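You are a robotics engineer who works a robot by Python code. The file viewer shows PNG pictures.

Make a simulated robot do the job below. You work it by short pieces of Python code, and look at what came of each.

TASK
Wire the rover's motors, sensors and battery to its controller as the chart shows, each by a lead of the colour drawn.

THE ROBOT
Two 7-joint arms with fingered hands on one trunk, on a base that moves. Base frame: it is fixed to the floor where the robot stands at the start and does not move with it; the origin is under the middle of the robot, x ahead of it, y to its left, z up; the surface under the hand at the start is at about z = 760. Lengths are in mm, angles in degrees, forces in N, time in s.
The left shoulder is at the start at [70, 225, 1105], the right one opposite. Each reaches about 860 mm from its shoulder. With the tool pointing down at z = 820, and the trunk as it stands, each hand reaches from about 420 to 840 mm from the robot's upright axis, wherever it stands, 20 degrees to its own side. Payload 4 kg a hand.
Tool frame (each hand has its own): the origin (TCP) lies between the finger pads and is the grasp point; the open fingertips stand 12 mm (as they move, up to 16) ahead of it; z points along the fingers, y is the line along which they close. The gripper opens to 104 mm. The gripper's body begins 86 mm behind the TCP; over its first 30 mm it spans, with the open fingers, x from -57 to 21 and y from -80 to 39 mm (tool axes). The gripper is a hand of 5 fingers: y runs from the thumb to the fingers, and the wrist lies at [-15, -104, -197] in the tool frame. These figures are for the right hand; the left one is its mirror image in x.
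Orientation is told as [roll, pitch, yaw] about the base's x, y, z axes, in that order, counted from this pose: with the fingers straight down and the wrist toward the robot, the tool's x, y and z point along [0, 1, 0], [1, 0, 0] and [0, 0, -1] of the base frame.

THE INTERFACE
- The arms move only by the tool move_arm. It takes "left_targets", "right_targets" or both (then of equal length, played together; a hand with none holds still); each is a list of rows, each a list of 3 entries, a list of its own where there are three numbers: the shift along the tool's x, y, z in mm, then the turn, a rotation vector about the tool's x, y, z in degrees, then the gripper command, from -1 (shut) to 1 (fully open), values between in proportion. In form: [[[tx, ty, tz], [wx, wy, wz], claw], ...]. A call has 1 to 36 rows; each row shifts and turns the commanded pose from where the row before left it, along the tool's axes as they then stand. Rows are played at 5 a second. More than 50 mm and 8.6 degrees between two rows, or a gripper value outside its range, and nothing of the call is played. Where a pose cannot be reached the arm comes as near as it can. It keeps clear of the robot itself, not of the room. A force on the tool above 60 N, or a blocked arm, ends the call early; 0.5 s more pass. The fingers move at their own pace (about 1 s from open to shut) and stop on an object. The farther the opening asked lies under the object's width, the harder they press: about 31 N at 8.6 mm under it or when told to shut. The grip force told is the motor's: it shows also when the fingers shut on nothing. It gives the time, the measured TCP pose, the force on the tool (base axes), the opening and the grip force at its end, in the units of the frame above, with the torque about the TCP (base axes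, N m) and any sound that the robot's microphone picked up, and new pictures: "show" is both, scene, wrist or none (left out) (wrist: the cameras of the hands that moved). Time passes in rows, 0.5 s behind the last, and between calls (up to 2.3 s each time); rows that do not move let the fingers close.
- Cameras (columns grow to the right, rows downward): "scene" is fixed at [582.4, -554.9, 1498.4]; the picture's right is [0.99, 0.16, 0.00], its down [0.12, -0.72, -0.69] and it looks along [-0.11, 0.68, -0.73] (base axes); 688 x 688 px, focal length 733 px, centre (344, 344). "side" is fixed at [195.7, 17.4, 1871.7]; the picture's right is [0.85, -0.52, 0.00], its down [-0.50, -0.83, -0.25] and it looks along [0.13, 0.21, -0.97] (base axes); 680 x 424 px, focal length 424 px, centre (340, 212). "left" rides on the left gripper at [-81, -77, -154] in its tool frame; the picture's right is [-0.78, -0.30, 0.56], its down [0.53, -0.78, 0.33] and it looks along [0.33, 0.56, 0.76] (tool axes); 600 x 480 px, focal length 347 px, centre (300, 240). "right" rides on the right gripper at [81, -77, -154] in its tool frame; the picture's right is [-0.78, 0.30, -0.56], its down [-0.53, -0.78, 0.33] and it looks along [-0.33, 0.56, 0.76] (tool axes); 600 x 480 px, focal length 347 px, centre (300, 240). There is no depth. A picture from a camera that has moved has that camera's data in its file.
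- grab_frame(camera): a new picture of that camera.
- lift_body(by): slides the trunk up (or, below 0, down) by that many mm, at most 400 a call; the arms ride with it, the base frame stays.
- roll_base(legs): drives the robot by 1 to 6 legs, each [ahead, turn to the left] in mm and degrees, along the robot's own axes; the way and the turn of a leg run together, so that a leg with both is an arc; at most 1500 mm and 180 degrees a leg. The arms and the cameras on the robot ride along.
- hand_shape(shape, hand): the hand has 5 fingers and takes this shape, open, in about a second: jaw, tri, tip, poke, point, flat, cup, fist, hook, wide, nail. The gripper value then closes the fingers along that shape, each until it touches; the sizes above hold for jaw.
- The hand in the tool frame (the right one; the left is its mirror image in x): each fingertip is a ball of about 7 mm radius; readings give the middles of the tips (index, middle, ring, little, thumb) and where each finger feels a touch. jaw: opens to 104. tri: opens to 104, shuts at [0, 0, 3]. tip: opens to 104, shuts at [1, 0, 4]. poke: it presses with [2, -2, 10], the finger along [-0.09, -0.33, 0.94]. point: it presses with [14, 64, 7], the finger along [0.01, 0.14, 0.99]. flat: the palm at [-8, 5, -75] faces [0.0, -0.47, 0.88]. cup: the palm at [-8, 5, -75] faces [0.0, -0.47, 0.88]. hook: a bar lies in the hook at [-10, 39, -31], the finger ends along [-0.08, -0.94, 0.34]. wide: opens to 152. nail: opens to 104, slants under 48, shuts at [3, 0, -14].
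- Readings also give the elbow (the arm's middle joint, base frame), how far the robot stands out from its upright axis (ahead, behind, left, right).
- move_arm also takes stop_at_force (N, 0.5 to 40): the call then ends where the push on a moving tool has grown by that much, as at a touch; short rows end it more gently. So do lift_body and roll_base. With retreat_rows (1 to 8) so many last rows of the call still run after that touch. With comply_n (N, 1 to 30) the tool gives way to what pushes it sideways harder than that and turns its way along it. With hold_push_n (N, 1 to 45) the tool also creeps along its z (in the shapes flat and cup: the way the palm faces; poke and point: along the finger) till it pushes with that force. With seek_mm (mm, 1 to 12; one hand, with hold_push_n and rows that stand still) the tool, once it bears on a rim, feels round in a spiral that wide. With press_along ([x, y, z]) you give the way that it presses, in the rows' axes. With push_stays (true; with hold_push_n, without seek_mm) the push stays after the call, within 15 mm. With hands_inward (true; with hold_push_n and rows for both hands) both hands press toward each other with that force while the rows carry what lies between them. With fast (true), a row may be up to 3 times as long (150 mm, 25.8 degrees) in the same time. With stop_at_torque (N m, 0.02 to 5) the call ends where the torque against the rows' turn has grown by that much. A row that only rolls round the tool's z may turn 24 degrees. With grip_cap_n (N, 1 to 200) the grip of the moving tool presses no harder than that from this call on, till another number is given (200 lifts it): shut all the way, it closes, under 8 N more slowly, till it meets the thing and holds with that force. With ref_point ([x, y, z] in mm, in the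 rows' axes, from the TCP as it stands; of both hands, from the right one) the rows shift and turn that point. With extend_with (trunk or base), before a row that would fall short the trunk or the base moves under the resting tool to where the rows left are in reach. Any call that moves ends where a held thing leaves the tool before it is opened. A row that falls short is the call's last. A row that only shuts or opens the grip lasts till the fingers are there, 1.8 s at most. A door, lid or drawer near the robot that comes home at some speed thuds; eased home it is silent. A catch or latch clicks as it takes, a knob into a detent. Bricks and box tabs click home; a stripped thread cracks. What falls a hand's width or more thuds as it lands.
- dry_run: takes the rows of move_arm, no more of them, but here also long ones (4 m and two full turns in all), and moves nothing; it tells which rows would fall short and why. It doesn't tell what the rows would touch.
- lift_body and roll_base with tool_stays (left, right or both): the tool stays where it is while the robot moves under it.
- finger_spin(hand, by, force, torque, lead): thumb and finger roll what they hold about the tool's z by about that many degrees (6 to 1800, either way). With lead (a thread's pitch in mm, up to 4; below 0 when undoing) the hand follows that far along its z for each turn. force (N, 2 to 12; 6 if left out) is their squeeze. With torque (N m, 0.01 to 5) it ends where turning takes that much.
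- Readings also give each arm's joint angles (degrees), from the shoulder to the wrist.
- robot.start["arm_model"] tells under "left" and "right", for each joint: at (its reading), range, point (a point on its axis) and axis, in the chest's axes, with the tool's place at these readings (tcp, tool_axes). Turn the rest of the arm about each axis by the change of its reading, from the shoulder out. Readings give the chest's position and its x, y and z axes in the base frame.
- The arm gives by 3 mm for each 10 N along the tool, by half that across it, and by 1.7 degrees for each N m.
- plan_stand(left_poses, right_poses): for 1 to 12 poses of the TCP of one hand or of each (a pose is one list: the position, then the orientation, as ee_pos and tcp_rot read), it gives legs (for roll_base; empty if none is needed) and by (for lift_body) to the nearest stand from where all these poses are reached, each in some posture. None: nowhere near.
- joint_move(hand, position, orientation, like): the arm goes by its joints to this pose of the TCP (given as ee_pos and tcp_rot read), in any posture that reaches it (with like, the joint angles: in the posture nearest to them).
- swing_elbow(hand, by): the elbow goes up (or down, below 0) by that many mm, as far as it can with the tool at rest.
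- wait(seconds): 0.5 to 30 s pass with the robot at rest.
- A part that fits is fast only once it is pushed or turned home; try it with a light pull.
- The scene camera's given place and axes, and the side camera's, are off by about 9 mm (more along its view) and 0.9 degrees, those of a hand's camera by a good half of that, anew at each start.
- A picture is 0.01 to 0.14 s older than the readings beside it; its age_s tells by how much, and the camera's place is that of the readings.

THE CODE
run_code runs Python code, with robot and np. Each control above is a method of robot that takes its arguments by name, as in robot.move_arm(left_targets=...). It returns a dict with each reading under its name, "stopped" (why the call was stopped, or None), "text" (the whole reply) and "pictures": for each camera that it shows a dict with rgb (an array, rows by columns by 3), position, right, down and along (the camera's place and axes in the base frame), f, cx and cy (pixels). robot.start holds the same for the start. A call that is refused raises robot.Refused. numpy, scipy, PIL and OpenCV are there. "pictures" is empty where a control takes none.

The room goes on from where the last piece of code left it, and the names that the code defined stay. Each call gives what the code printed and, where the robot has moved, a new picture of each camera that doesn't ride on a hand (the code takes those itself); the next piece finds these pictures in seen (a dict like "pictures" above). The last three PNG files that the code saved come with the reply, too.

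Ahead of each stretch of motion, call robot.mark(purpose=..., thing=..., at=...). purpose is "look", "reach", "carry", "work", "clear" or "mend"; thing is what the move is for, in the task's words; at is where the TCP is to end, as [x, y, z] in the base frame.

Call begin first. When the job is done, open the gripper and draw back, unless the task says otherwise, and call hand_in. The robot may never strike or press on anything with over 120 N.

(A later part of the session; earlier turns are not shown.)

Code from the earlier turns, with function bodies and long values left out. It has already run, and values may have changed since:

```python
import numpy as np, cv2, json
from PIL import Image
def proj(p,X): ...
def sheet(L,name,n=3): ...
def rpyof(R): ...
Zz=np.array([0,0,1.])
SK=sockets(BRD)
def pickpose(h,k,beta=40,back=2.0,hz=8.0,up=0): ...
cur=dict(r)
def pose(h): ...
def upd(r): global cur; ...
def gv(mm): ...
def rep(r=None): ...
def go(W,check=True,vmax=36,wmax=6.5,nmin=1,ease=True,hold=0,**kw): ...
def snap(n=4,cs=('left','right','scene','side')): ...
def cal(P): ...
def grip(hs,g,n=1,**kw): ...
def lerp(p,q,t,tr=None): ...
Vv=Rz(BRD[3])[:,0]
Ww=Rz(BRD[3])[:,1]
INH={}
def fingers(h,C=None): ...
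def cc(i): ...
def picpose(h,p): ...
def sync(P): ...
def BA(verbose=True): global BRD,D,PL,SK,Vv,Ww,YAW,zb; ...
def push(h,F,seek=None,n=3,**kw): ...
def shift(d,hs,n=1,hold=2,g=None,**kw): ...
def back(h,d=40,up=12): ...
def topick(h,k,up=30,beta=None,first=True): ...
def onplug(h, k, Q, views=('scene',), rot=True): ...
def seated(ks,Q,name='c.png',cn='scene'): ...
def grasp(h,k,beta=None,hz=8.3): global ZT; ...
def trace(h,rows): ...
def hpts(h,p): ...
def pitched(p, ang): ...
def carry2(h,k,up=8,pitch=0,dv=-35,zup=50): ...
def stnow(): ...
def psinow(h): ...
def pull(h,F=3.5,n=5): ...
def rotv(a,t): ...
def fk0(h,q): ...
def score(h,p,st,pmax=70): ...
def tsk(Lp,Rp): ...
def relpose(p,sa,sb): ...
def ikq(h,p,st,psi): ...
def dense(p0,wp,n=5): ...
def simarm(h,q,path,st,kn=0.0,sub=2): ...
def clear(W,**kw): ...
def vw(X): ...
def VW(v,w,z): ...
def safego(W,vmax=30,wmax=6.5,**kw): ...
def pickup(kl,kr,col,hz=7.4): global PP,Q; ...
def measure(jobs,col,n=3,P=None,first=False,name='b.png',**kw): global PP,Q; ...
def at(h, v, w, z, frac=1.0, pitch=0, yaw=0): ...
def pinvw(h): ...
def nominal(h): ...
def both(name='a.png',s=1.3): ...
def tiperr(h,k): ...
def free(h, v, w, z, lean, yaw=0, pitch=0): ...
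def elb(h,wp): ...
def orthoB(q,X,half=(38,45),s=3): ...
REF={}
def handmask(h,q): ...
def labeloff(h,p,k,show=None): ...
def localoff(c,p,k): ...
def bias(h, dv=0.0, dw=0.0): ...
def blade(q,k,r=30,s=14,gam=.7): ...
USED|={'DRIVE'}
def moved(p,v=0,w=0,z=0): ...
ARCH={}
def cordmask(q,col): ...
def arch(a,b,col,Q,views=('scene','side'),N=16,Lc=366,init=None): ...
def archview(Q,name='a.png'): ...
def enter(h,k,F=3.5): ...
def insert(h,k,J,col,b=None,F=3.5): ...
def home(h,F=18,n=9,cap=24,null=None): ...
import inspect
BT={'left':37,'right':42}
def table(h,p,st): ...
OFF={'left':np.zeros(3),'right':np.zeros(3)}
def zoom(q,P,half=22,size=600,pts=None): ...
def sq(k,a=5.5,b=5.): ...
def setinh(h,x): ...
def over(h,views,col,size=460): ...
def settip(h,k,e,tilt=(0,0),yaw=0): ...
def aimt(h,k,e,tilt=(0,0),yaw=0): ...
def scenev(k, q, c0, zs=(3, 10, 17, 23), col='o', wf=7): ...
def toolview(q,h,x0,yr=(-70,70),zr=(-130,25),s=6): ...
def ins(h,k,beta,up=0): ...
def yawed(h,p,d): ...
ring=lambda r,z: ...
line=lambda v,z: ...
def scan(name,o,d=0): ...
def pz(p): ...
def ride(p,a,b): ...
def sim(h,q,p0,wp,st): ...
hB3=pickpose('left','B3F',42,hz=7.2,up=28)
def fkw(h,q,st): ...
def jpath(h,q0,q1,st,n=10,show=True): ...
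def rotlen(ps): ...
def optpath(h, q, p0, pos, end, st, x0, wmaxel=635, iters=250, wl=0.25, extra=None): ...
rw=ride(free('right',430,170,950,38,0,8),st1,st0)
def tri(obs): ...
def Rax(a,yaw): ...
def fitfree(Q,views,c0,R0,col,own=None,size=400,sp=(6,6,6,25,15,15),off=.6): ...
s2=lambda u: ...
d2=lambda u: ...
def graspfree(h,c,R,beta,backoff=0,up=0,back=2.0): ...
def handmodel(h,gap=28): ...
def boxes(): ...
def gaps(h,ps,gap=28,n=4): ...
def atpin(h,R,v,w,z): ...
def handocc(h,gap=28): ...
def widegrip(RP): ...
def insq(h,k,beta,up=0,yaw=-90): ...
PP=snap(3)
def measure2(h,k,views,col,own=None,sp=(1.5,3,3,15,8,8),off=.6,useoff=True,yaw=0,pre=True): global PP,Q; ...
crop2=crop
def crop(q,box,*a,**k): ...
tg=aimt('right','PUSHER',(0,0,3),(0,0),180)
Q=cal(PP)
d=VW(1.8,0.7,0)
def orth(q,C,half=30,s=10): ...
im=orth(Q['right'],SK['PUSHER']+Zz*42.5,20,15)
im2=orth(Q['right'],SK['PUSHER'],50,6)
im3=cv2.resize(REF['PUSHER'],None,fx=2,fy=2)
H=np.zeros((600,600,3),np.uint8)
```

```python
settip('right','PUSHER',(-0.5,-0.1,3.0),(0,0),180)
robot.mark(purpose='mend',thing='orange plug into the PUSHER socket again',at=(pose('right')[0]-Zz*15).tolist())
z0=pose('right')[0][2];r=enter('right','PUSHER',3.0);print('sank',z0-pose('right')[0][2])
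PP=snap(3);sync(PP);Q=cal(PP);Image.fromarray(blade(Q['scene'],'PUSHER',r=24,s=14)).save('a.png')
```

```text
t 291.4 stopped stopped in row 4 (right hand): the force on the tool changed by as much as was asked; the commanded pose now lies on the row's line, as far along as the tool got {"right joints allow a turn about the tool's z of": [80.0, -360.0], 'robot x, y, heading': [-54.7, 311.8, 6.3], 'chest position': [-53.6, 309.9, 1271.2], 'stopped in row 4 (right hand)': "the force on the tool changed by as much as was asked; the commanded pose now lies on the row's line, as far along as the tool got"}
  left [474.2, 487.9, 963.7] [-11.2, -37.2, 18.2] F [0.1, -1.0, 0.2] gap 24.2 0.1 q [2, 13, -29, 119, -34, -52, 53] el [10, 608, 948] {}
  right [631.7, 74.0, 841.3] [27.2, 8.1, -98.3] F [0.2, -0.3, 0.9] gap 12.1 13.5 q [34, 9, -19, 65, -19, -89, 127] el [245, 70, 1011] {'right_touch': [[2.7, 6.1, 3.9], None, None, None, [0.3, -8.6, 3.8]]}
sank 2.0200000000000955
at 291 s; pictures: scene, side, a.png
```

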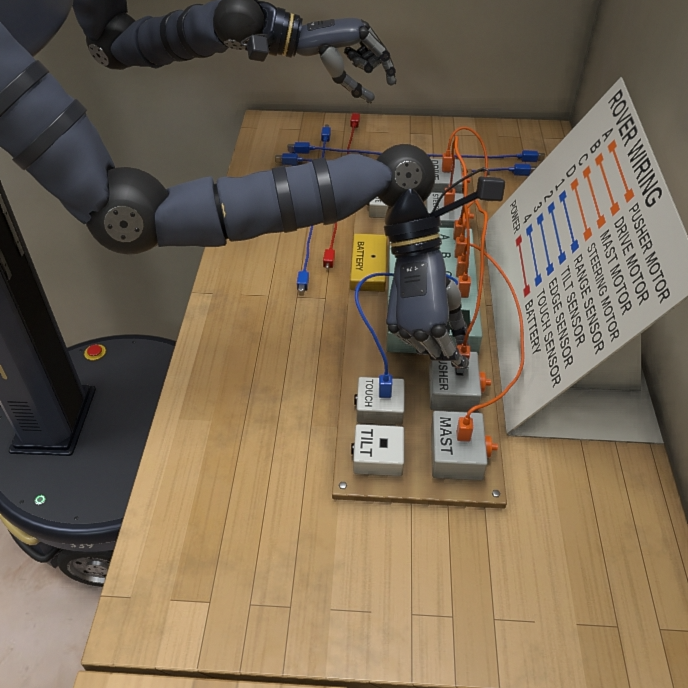

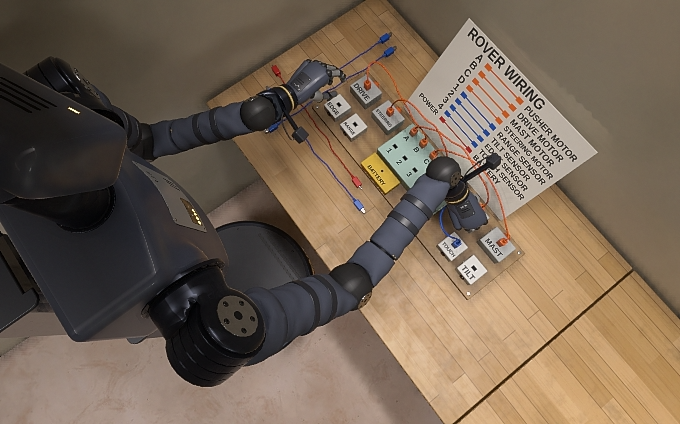

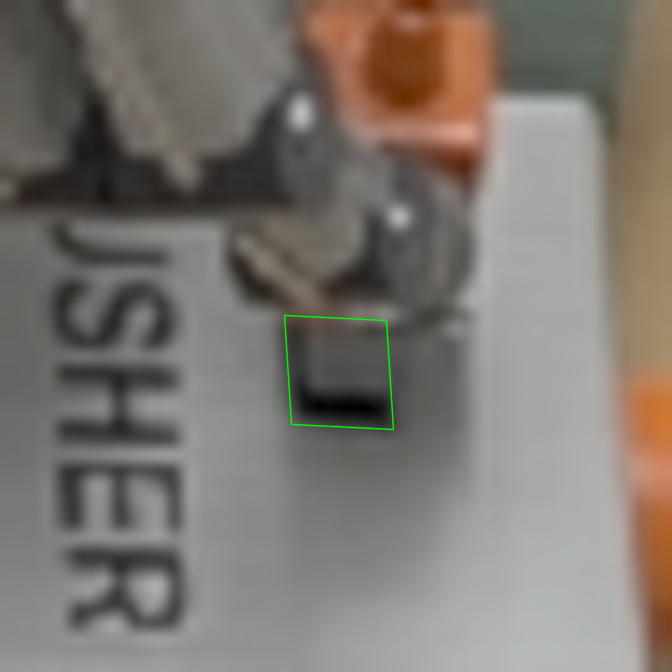

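```python
settip('right','PUSHER',(0.1,2.0,0.0),(0,2.5),180)
go({'right':[moved(pose('right'),z=1.6),aimt('right','PUSHER',(0,0,1.2),(0,0.8),180)]},vmax=2.5,wmax=2,ease=False,hold=1,check=False)
PP=snap(3);sync(PP);Q=cal(PP)
im=orth(Q['right'],SK['PUSHER'],50,6)
Image.fromarray(np.hstack([blade(Q['scene'],'PUSHER',r=25,s=12),((im*.5+H*.5)).astype(np.uint8)])).save('a.png')
```

```text
t 292.0 stopped None {"right joints allow a turn about the tool's z of": [80.0, -360.0], 'robot x, y, heading': [-54.7, 311.8, 6.3], 'chest position': [-53.4, 309.9, 1271.2]}
  left [474.4, 487.9, 963.7] [-11.2, -37.2, 18.2] F [-0.2, -0.7, 0.6] gap 24.2 0.1 q [2, 13, -29, 119, -34, -52, 53] el [10, 608, 948] {}
  right [631.8, 73.5, 841.6] [27.7, 6.4, -98.1] F [0.3, 0.3, 0.1] gap 12.1 13.1 q [34, 9, -20, 65, -21, -89, 128] el [245, 69, 1011] {'right_touch': [[3.0, 7.4, 3.8], None, None, None, [1.4, -9.5, 2.6]]}
at 292 s; pictures: scene, side, a.png
```

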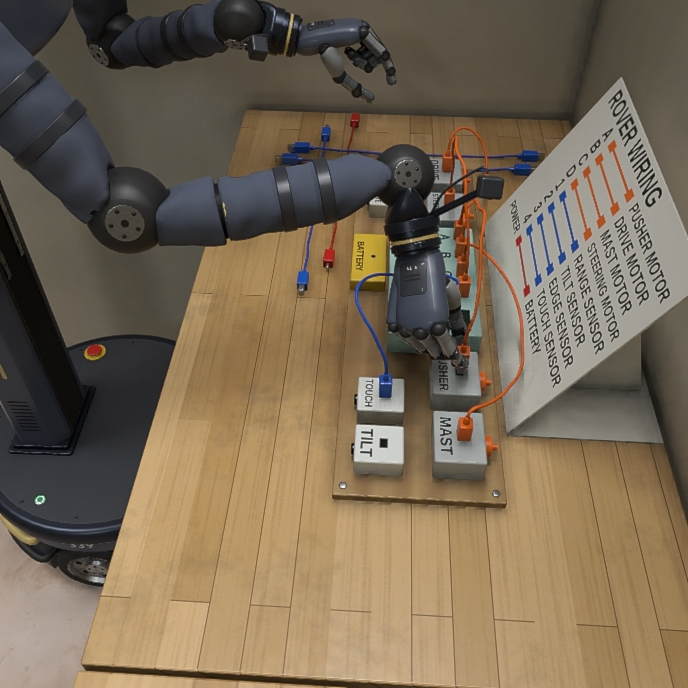

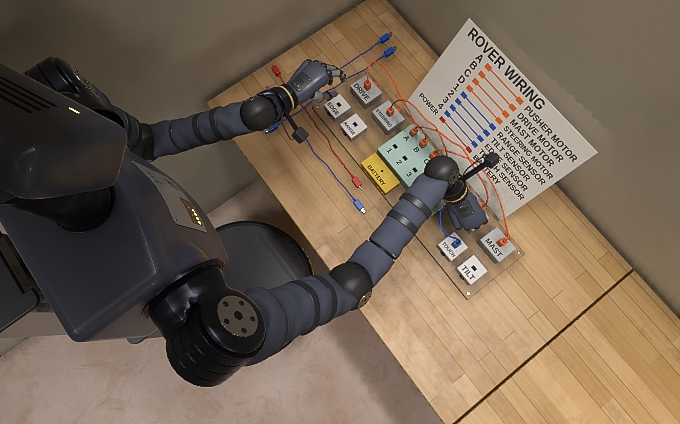

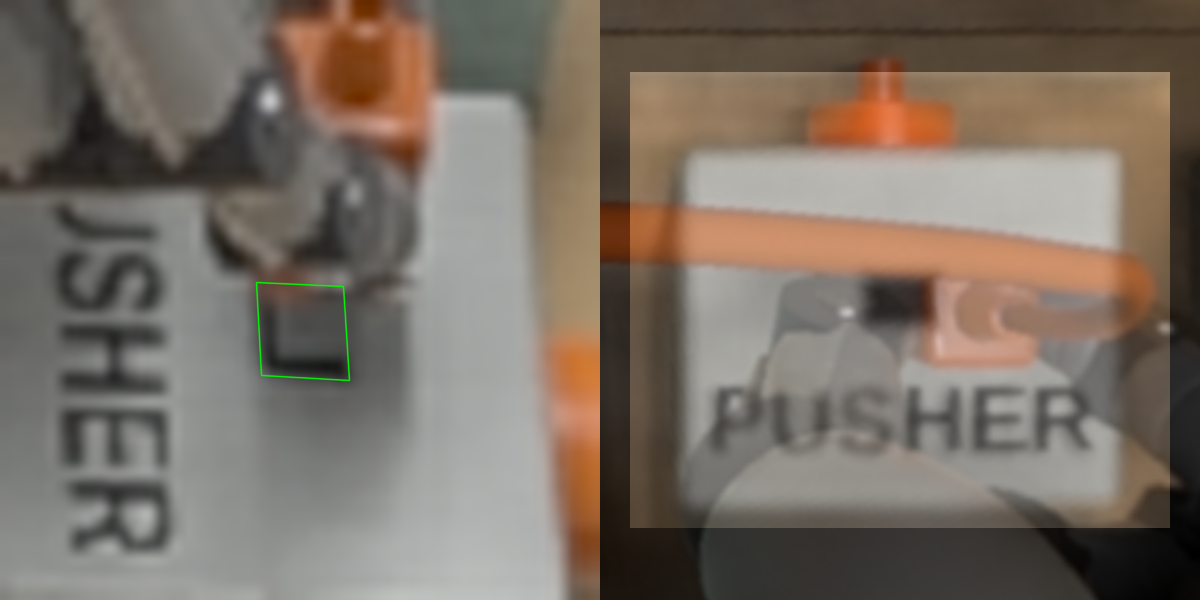

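```python
settip('right','PUSHER',(0.25,0.4,0.9),(0,0.8),180)
z0=pose('right')[0][2];r=enter('right','PUSHER',3.0);sk=z0-pose('right')[0][2];print('sank',sk)
if sk>3.0: hd=home('right',17,n=10,cap=24)
PP=snap(3);sync(PP);Q=cal(PP)
im=orth(Q['right'],SK['PUSHER'],50,6)
Image.fromarray(np.hstack([blade(Q['scene'],'PUSHER',r=25,s=12),((im*.5+H*.5)).astype(np.uint8)])).save('a.png')
```

```text
t 293.7 stopped stopped in row 5 (right hand): the force on the tool changed by as much as was asked; the commanded pose now lies on the row's line, as far along as the tool got {"right joints allow a turn about the tool's z of": [80.0, -360.0], 'robot x, y, heading': [-54.7, 311.8, 6.3], 'chest position': [-53.3, 309.7, 1271.2], 'stopped in row 5 (right hand)': "the force on the tool changed by as much as was asked; the commanded pose now lies on the row's line, as far along as the tool got"}
  left [474.4, 487.8, 963.7] [-11.2, -37.2, 18.2] F [0.4, 0.2, -0.3] gap 24.2 0.1 q [2, 13, -29, 119, -34, -52, 53] el [10, 608, 948] {}
  right [631.6, 70.4, 837.6] [27.6, 6.4, -98.1] F [-0.5, -0.1, -1.1] gap 12.0 13.0 q [34, 9, -20, 64, -21, -88, 128] el [248, 70, 1010] {'right_touch': [[2.1, 6.6, 3.9], None, None, None, [0.0, -8.8, 3.5]]}
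sank 5.490000000000009
right home: heard snap F [-0.4, -1.6, 16.1] grip 24.3 sank 9.8 z 827.8 None rot [28.7, 6.2, -97.9]
at 296 s; pictures: scene, side, a.png
```

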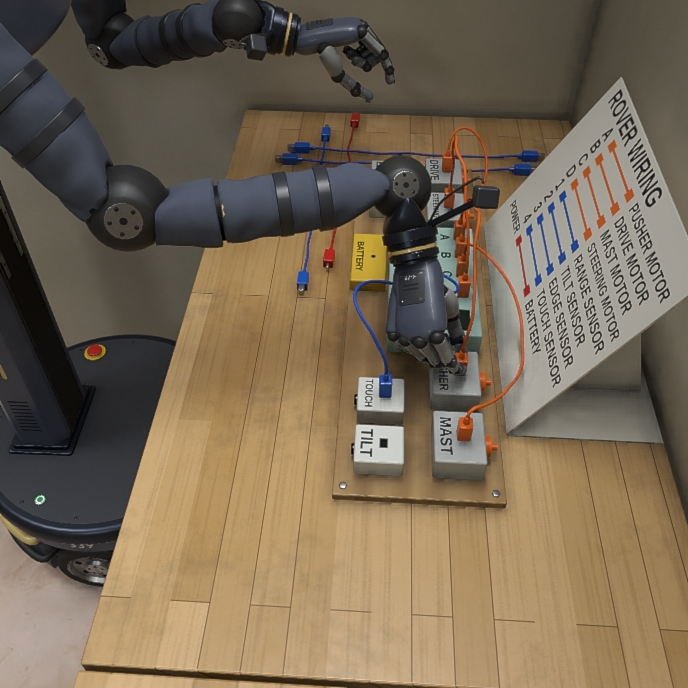

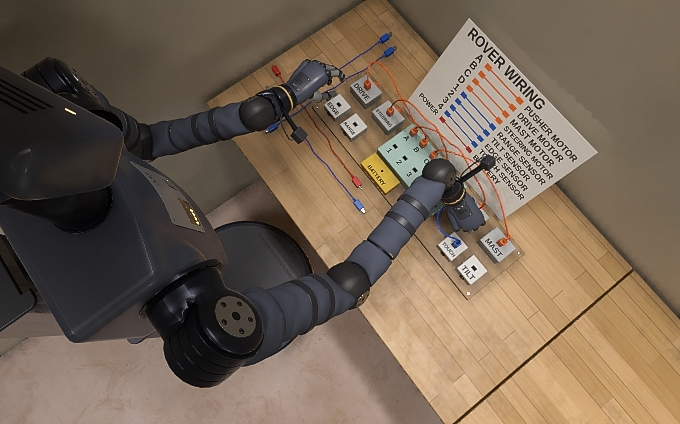

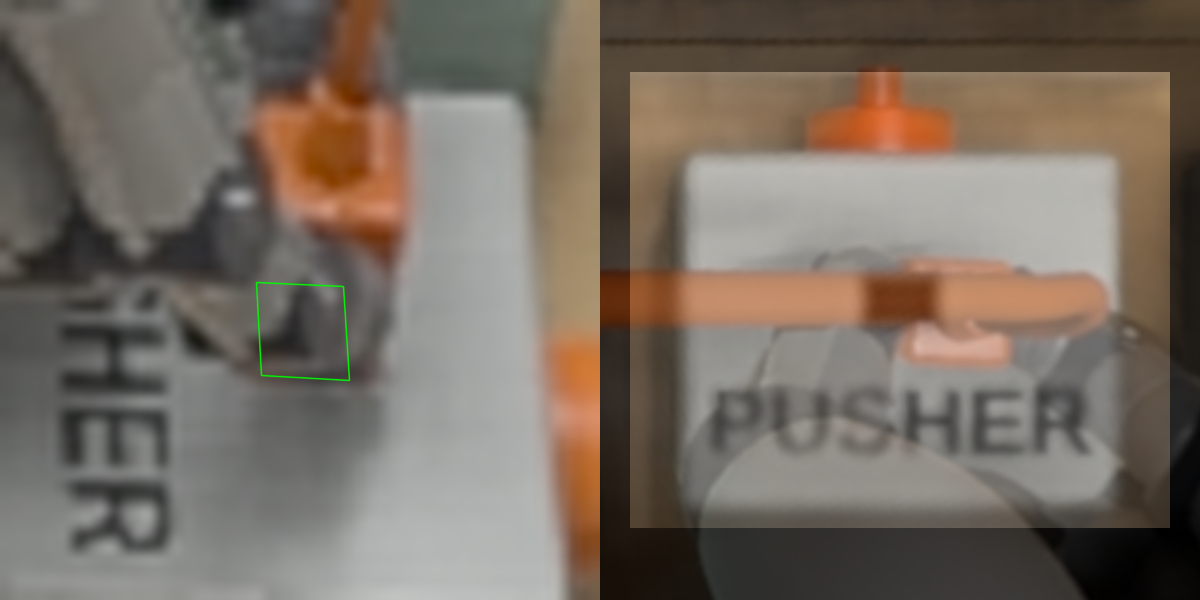

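```python
pull('right',2.2,6);USED.add('PUSHER')
pr=pose('right');robot.mark(purpose='clear',thing='orange lead plug in PUSHER socket',at=rw[0].tolist())
grip(['right'],gv(26))
r=go({'right':[moved(pr,-16,0,24),moved(pr,-32,0,70),moved(pr,-38,4,135)]},vmax=20,stop_at_force=2.5)
PP=snap(2);sync(PP);Q=cal(PP);Image.fromarray(crop(Q['right'],(0,0,600,480),1.5,gam=.85)).save('a.png')
```

```text
right pull: force [-0.7, -1.3, -4.3] [0.29, -0.84, 0.2] rose 2.8 None None
t 299.2 stopped None {"right joints allow a turn about the tool's z of": [80.0, -360.0], 'robot x, y, heading': [-54.7, 311.8, 6.3], 'chest position': [-53.3, 309.1, 1272.3]}
  left [475.2, 487.9, 964.2] [-11.2, -37.3, 18.3] F [-1.2, 0.1, -0.1] gap 24.2 0.0 q [2, 13, -29, 119, -34, -52, 53] el [10, 612, 949] {'left_mean force': [0.18, -0.09, -0.17]}
  right [632.0, 69.7, 831.8] [27.7, 6.4, -98.1] F [0.3, 0.6, 0.7] gap 24.4 0.1 q [34, 9, -19, 63, -21, -87, 128] el [245, 72, 1012] {'right_mean force': [0.23, -0.1, -0.84]}
t 305.3 stopped None {"right joints allow a turn about the tool's z of": [120.0, -140.0], 'robot x, y, heading': [-54.7, 311.8, 6.3], 'chest position': [-53.3, 309.1, 1272.0]}
  left [475.2, 487.9, 964.2] [-11.2, -37.3, 18.3] F [-0.3, 0.1, 0.2] gap 24.2 0.2 q [2, 13, -29, 119, -34, -52, 53] el [12, 609, 947] {}
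  right [592.4, 74.0, 968.9] [27.9, 6.4, -98.1] F [-1.0, 0.1, -0.4] gap 24.4 0.1 q [34, 12, -18, 90, -21, -111, 116] el [245, 56, 1013] {}
at 305 s; pictures: scene, side, a.png
```

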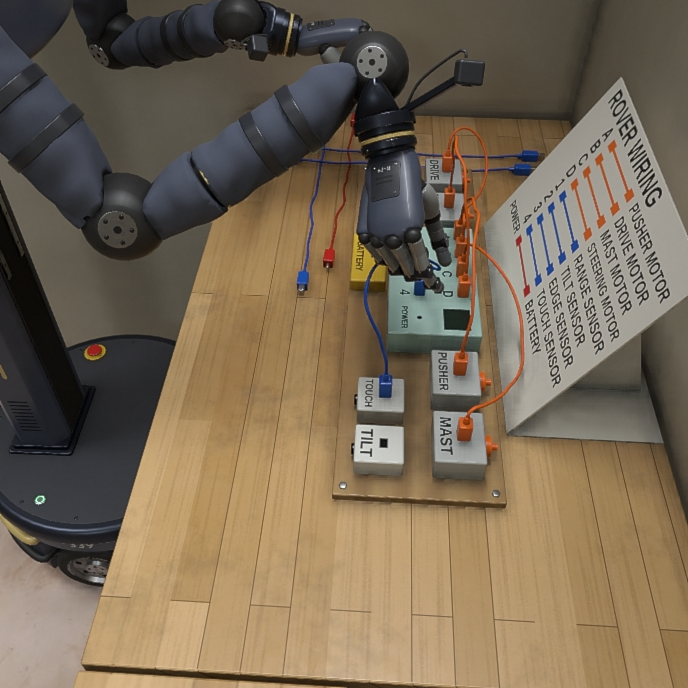

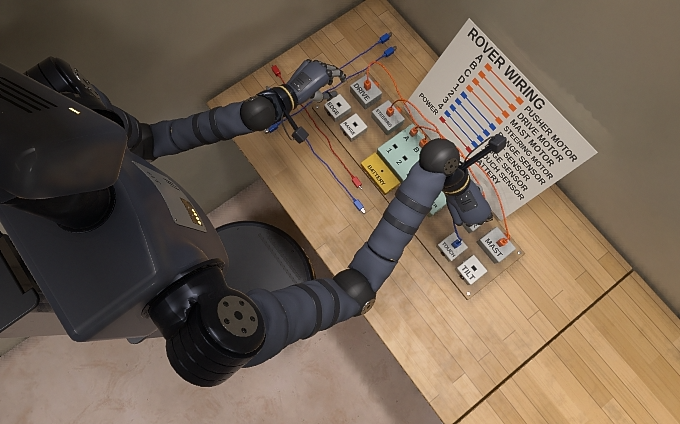

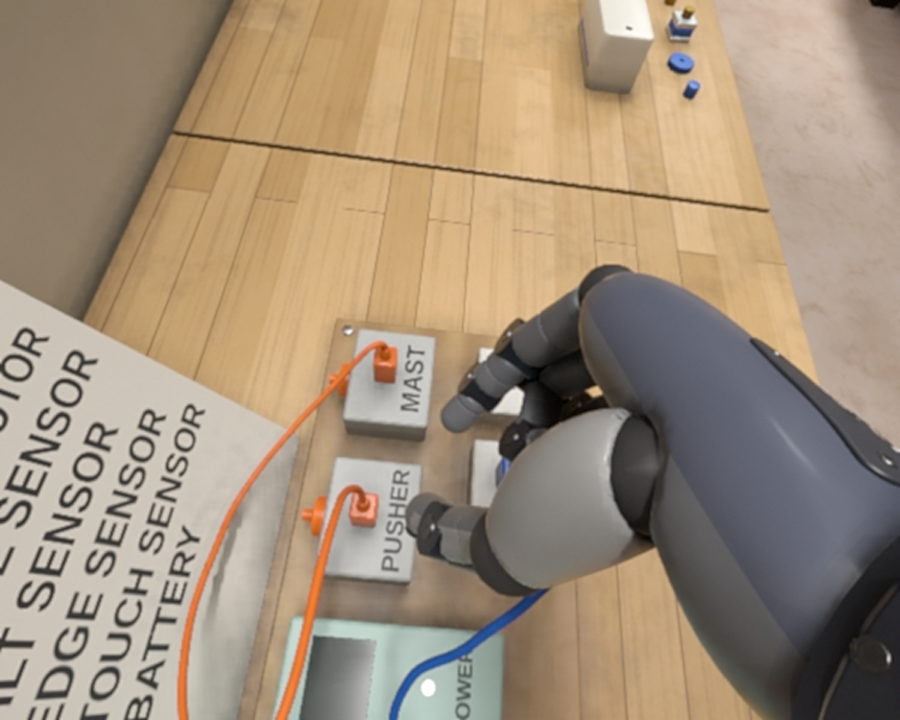

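```python
p0=pose('right');g=gv(28)
for pit in(15,30):
    WR=[free('right',565,30,1005,32,-75,pit),free('right',480,110,1012,36,-35,pit),rw+(g,)]
    ok=clear({'right':WR},vmax=30)
    if ok and elb('right',WR)[1]>=3: break
print(pit,elb('right',WR),gaps('right',dense(p0,WR,4)))
```

```text
21 rows; cam-cam 192 wr-wr 354 cam-other 156 pin-pin [431, 427, 422, 412, 389, 360, 332, 302, 269, 235, 217] 217
   right cam zmin 1159 wall gap hand 504 elbow 634 margin 6 q end [20, 50, -43, 131, 37, -47, 63] el [145, -153, 1068]
15 (655, 8, [23, 52, -47, 131, 36, -45, 66]) [('relief PUSHER', 126), ('relief TOUCH', 132), ('plug PUSHER', 138), ('plug TOUCH', 145)]
at 305 s; pictures: scene, side
```

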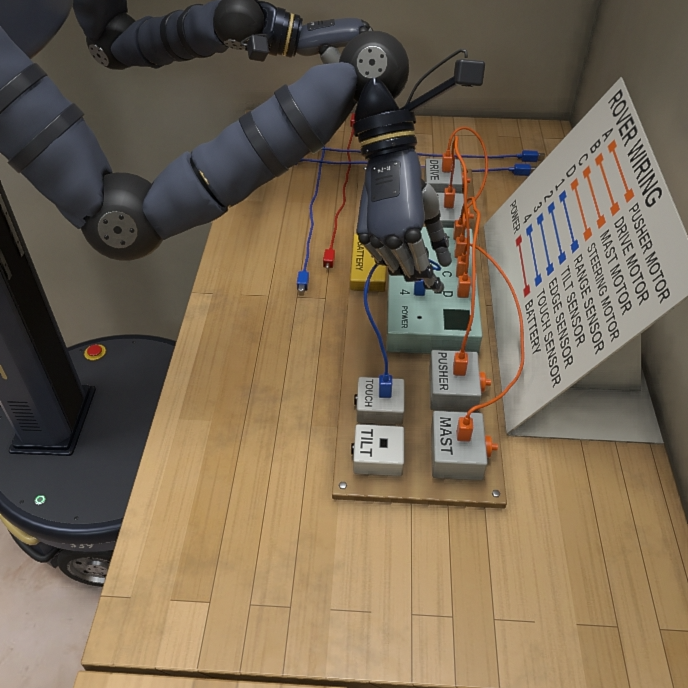

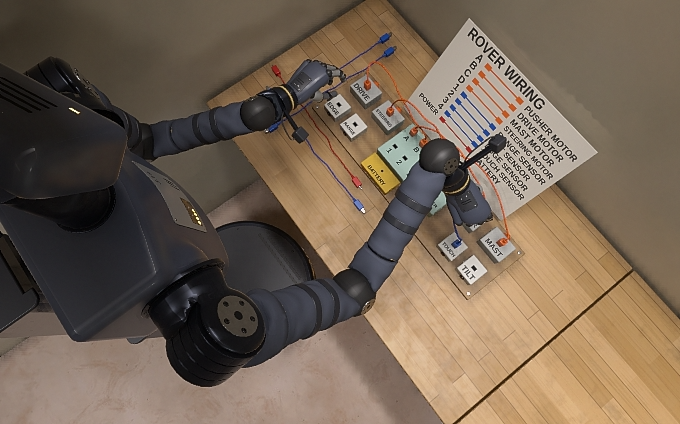

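```python
robot.mark(purpose='clear',thing='cords of the wired leads',at=rw[0].tolist())
go({'right':WR},check=False,vmax=30)
PP=snap(3);sync(PP);Q=cal(PP)
seated(['A','B','C','D','PUSHER','MAST','STEERING','DRIVE','TOUCH','s4'],Q)
for a_,b_,c_ in(('s4','TOUCH','b'),('D','STEERING','o'),('A','PUSHER','o')): arch(a_,b_,c_,Q)
def cordgaps(h,ps,gap=26):
    S_=handmodel(h,gap);out={}
    for k,X in ARCH.items():
        t=np.linspace(0,len(X)-1,60);C=np.stack([np.interp(t,np.arange(len(X)),X[:,i]) for i in range(3)],1)
        out[k[0]+'-'+k[1]]=round(min((np.linalg.norm((p[0]+S_[:,:3]@p[1].T)[:,None]-C[None],axis=2)-S_[:,3:4]).min() for p in ps))
    return out
st0=stnow();hd_=np.radians(st0[2]-6);st1=(st0[0]+45*np.cos(hd_),st0[1]+45*np.sin(hd_),st0[2]-12,st0[3]-40)
for h in('left','right'):
    ps=[lerp(pose(h),ride(pose(h),st0,st1),t) for t in(.5,1)];print(h,cordgaps(h,ps),gaps(h,ps))
archview(Q)
```

```text
t 310.0 stopped None {"right joints allow a turn about the tool's z of": [110.0, -20.0], 'robot x, y, heading': [-54.7, 311.8, 6.3], 'chest position': [-53.4, 309.1, 1272.8]}
  left [475.2, 487.9, 964.2] [-11.2, -37.3, 18.3] F [-0.1, 0.3, 0.0] gap 24.2 0.2 q [1, 13, -29, 119, -34, -52, 53] el [7, 609, 949] {}
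  right [381.7, 296.0, 989.2] [38.1, -8.0, 17.3] F [0.9, -0.5, 0.3] gap 25.7 0.0 q [24, 52, -48, 130, 36, -44, 66] el [168, -144, 1082] {}
A gap under body -0.7, v 0.2
B gap under body 0.5, v 0.4
C gap under body -0.2, v 0.1
D gap under body 0.3, v -0.2
PUSHER gap under body -0.3, v -0.1
MAST gap under body -1.2, v 0.1
STEERING gap under body 0.3, v -0.3
DRIVE gap under body 0.2, v 0.2
TOUCH gap under body -0.1, v -0.0
s4 gap under body 0.0, v 0.0
s4 TOUCH cost 33 [[588, 152, 850], [592, 133, 889], [593, 98, 917], [574, 70, 947], [543, 45, 966], [519, 10, 959], [522, -14, 924], [538, -19, 882], [545, -22, 838]]
D STEERING cost 17 [[648, 152, 850], [644, 162, 894], [639, 181, 935], [634, 215, 965], [627, 258, 974], [629, 301, 962], [632, 334, 931], [634, 354, 890], [637, 363, 846]]
A PUSHER cost 21 [[648, 278, 850], [646, 259, 890], [649, 226, 921], [648, 185, 940], [649, 140, 947], [644, 95, 940], [643, 52, 923], [642, 20, 891], [637, 13, 846]]
left {'C-MAST': 153, 's4-TOUCH': 175, 'B-DRIVE': 21, 'A-PUSHER': 85, 'D-STEERING': 27} [('relief STEERING', 92), ('ctl', 92), ('relief A', 94), ('plug STEERING', 99)]
right {'C-MAST': 183, 's4-TOUCH': 85, 'B-DRIVE': 184, 'A-PUSHER': 179, 'D-STEERING': 172} [('relief s4', 157), ('bat', 158), ('ctl', 161), ('plug s4', 163)]
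at 310 s; pictures: scene, side, c.png, a.png
```

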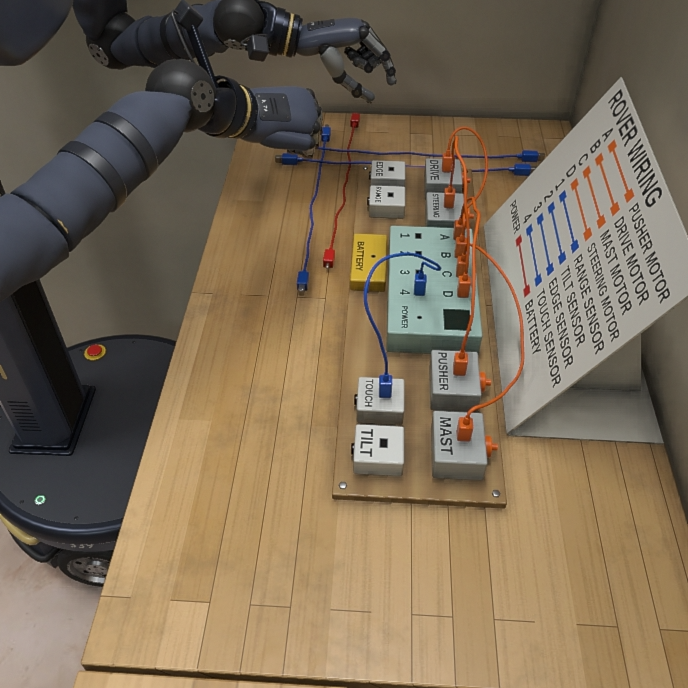

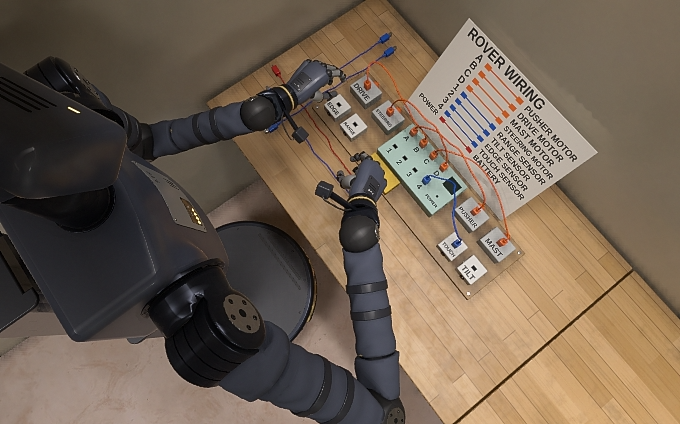

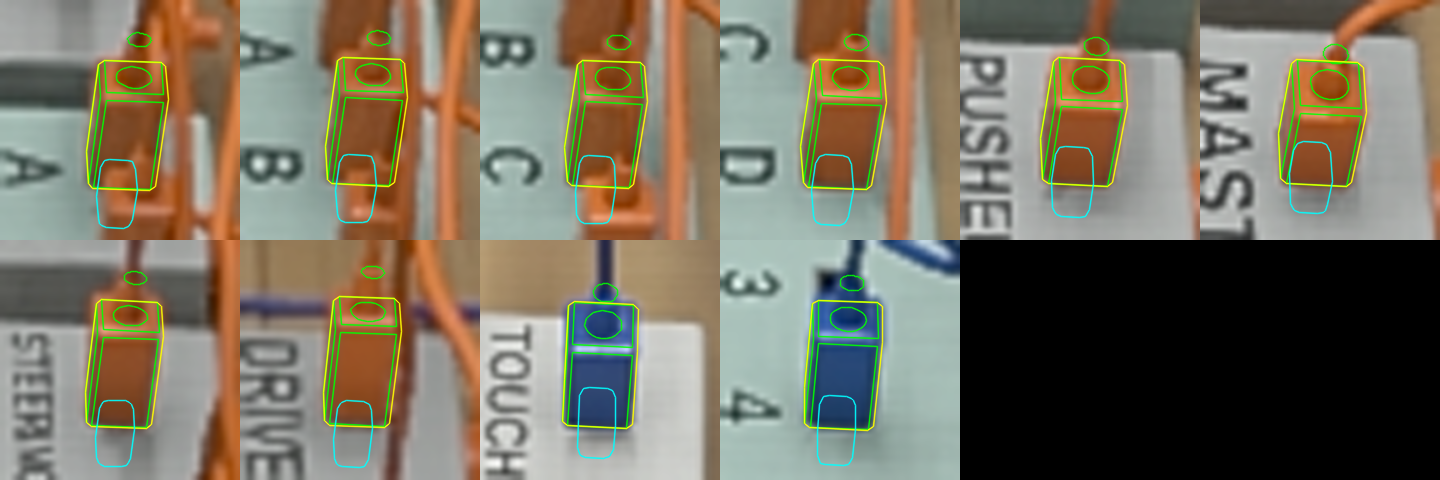

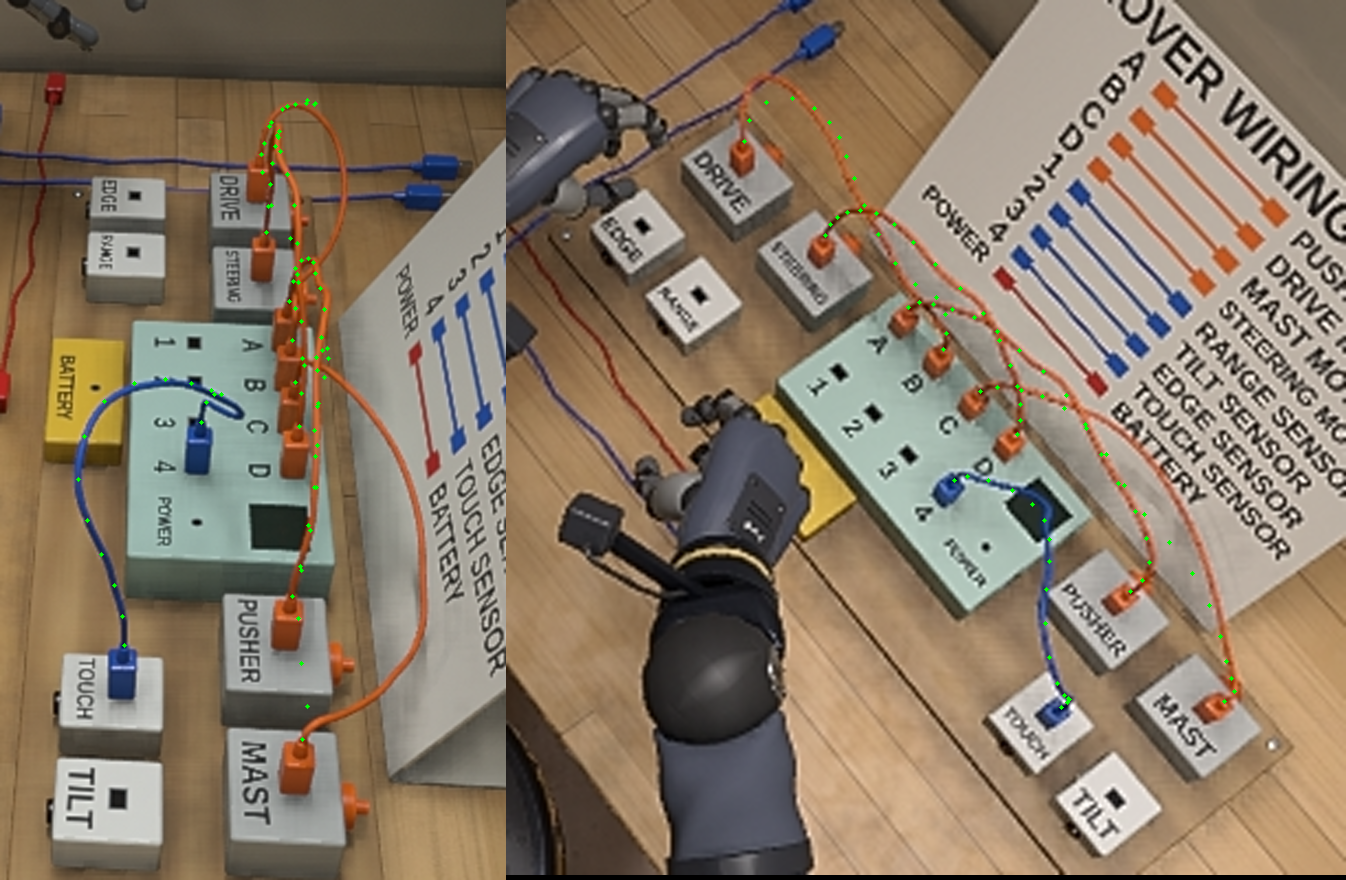

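```python
def leanarch(a,b,lean,N=16,Lc=366):
    A_=SK[a]+Zz*38;B_=SK[b]+Zz*38;t=np.linspace(0,1,N+1);hgt=np.sqrt(Lc**2-np.linalg.norm(A_-B_)**2)*.43
    return A_+np.outer((1-np.cos(np.pi*t))/2,B_-A_)+np.outer(np.sin(np.pi*t)*hgt,Zz*np.cos(lean)+Vv*np.sin(lean))
arch('C','MAST','o',Q,init=leanarch('C','MAST',.9));arch('B','DRIVE','o',Q,init=leanarch('B','DRIVE',.8))
robot.mark(purpose='reach',thing='far plug of a blue lead (base and trunk shift)',at=hB3[0].tolist())
r=upd(robot.roll_base(legs=[[45,-12]]));rep(r)
r=upd(robot.lift_body(by=-40));rep(r)
print(stnow(),vw(np.r_[stnow()[:2],0]),pinvw('left'),pinvw('right'),psinow('left'))
```

```text
C MAST cost 103 [[648, 194, 850], [657, 172, 885], [677, 133, 890], [700, 99, 873], [713, 64, 847], [712, 21, 829], [695, -22, 834], [663, -51, 854], [637, -87, 846]]
B DRIVE cost 174 [[648, 236, 850], [657, 241, 893], [667, 260, 932], [662, 295, 961], [638, 333, 961], [641, 372, 941], [641, 407, 914], [633, 437, 881], [637, 463, 846]]
t 311.8 stopped None {'robot x, y, heading': [-10.3, 309.9, -5.6], 'chest position': [-10.1, 309.6, 1271.6]}
  left [545.1, 374.1, 963.9] [-11.2, -37.3, 6.1] F [0.4, 0.3, -0.3] gap 24.2 0.0 q [1, 13, -29, 119, -34, -52, 53] el [115, 589, 948] {}
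  right [414.3, 206.2, 991.0] [38.2, -8.0, 5.1] F [-0.2, 0.2, 0.2] gap 25.7 0.1 q [24, 52, -48, 130, 36, -44, 66] el [114, -181, 1081] {}
t 312.9 stopped None {'robot x, y, heading': [-10.3, 309.9, -5.6], 'chest position': [-8.1, 309.8, 1234.3]}
  left [544.1, 374.5, 923.3] [-11.2, -37.5, 6.0] F [0.0, 0.8, 0.2] gap 24.1 0.0 q [1, 13, -28, 118, -34, -52, 54] el [113, 589, 910] {}
  right [412.8, 205.6, 950.0] [38.2, -8.0, 5.1] F [-0.4, 0.1, 0.6] gap 25.7 0.1 q [23, 52, -47, 130, 36, -44, 66] el [110, -180, 1041] {}
(-8.1, 309.8, -5.6, 1234.3) [21, 309, 0] [579, 321, 921] [431, 169, 948] 16.0
at 313 s; pictures: scene, side
```

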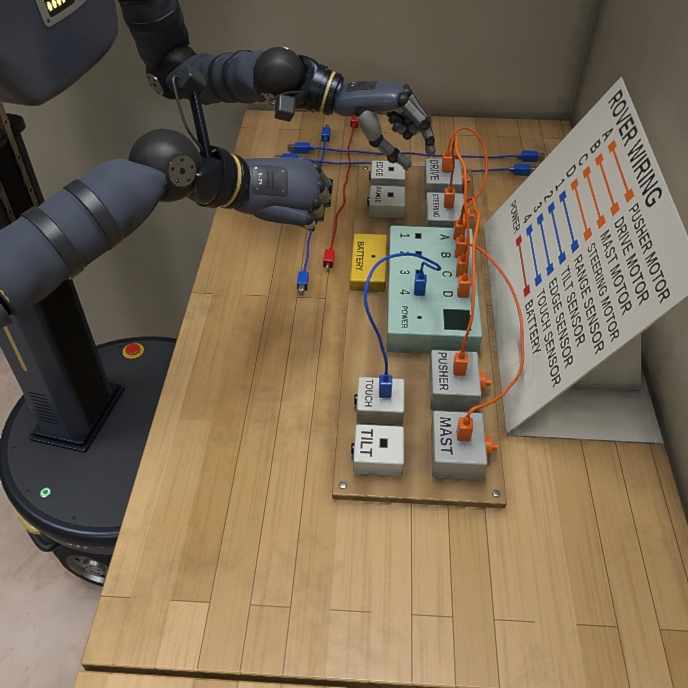

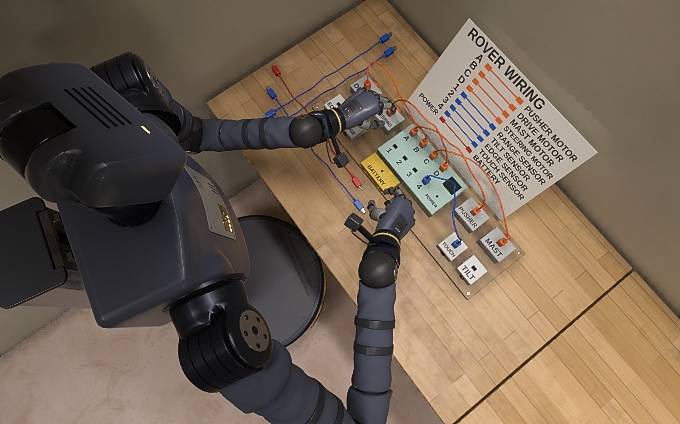

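```python
ARCH[('B','DRIVE')]=leanarch('B','DRIVE',.6);ARCH[('C','MAST')]=leanarch('C','MAST',.9)
BT['left']=40;ZT=761;hB3=pickpose('left','B3F',40,hz=7.2,up=28)
wp,xx=optpath('left',cur['left_joint angles'],pose('left'),[(565,470,945),(680,560,900)],[hB3],stnow(),np.array([-43,-2,16,-34,-43,-30.]),iters=200)
ps=dense(pose('left'),wp,5);print(cordgaps('left',ps),gaps('left',ps));print(clear({'left':wp},vmax=30))
```

```text
cost 50 [-42.   0.  21. -22. -36. -27.] rot 199 (42, 18) [  32.   25.   -4.   49.   79.  -52. -136.]
{'C-MAST': 180, 's4-TOUCH': 200, 'B-DRIVE': 47, 'A-PUSHER': 109, 'D-STEERING': 35} [('table', 28), ('DRIVE', 43), ('wall', 44), ('board', 58)]
33 rows; cam-cam 189 wr-wr 332 cam-other 160 pin-pin [220, 273, 327, 383, 442, 473, 493, 513, 526] 526
   left cam zmin 839 wall gap hand 39 elbow 47 margin 18 q end [32, 23, 1, 49, 75, -54, -137] el [331, 611, 988]
True
at 313 s; pictures: scene, side
```

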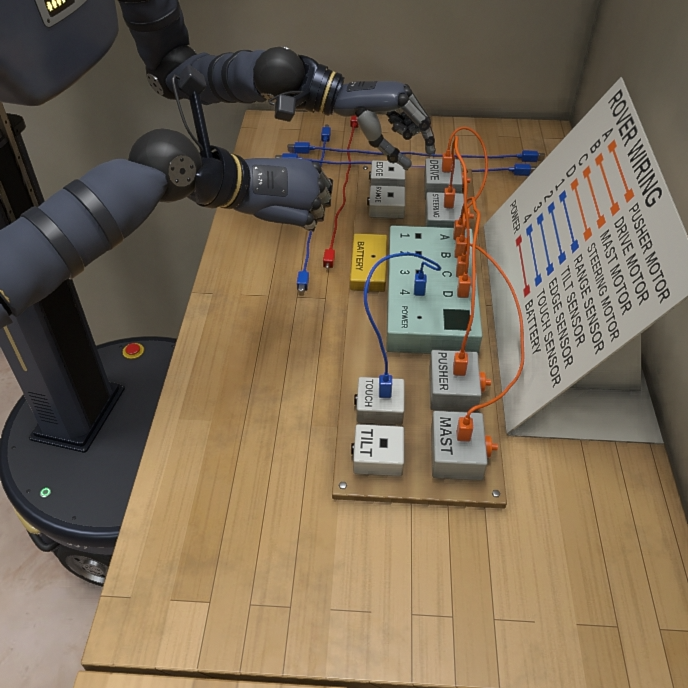

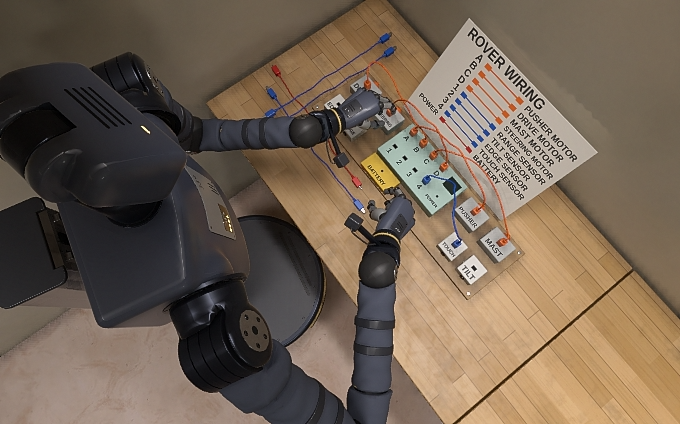

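```python
robot.mark(purpose='reach',thing='far plug of a blue lead',at=hB3[0].tolist())
g=gv(24)
safego({'left':[wp[0],wp[1]+(g,)]},vmax=32,wmax=7)
print(vw(np.array(cur['left_elbow'])))
safego({'left':[hB3+(g,)]},vmax=30,wmax=7,hold=1)
print(vw(np.array(cur['left_elbow'])))
PP=snap(3);sync(PP);Q=cal(PP)
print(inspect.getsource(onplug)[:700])
sheet(onplug('left','B3F',Q,()),'b.png',2)
Image.fromarray(crop(Q['left'],(0,0,600,480),1.5,gam=.85)).save('a.png')
```

```text
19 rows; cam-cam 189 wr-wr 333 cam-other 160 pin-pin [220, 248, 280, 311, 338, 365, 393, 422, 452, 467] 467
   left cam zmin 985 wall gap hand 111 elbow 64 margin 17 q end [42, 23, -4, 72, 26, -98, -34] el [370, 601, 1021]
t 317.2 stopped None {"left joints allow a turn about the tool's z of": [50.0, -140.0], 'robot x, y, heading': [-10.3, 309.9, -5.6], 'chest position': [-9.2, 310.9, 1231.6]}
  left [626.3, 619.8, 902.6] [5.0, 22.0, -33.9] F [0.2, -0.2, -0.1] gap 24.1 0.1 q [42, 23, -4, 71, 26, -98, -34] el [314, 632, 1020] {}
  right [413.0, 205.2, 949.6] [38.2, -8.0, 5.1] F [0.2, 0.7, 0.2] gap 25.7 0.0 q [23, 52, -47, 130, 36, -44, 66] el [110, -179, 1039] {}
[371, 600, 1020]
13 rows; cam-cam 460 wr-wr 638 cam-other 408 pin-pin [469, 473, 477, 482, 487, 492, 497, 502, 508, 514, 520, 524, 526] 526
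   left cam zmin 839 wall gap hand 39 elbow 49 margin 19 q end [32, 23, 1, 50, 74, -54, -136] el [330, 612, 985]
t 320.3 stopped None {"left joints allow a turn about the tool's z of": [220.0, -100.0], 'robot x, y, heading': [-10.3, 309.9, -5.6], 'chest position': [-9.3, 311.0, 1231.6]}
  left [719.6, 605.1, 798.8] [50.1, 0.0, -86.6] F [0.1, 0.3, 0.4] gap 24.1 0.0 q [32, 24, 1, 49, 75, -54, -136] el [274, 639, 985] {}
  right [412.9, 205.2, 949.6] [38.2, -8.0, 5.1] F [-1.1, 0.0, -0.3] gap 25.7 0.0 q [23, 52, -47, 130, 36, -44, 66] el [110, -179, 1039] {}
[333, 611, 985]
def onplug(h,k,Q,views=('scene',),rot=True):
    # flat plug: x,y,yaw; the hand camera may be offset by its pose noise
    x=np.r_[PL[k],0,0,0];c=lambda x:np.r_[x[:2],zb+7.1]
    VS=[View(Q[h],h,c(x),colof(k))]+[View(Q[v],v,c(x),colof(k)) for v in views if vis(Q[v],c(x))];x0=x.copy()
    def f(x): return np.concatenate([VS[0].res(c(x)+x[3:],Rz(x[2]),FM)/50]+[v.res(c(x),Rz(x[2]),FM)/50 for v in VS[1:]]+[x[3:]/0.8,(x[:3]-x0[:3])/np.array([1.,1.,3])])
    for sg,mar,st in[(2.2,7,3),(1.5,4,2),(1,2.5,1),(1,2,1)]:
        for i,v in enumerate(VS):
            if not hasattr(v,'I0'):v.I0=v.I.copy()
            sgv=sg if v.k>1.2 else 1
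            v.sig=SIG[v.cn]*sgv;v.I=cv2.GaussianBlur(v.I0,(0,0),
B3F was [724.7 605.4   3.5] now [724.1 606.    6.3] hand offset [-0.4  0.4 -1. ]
at 320 s; pictures: scene, side, b.png, a.png
```

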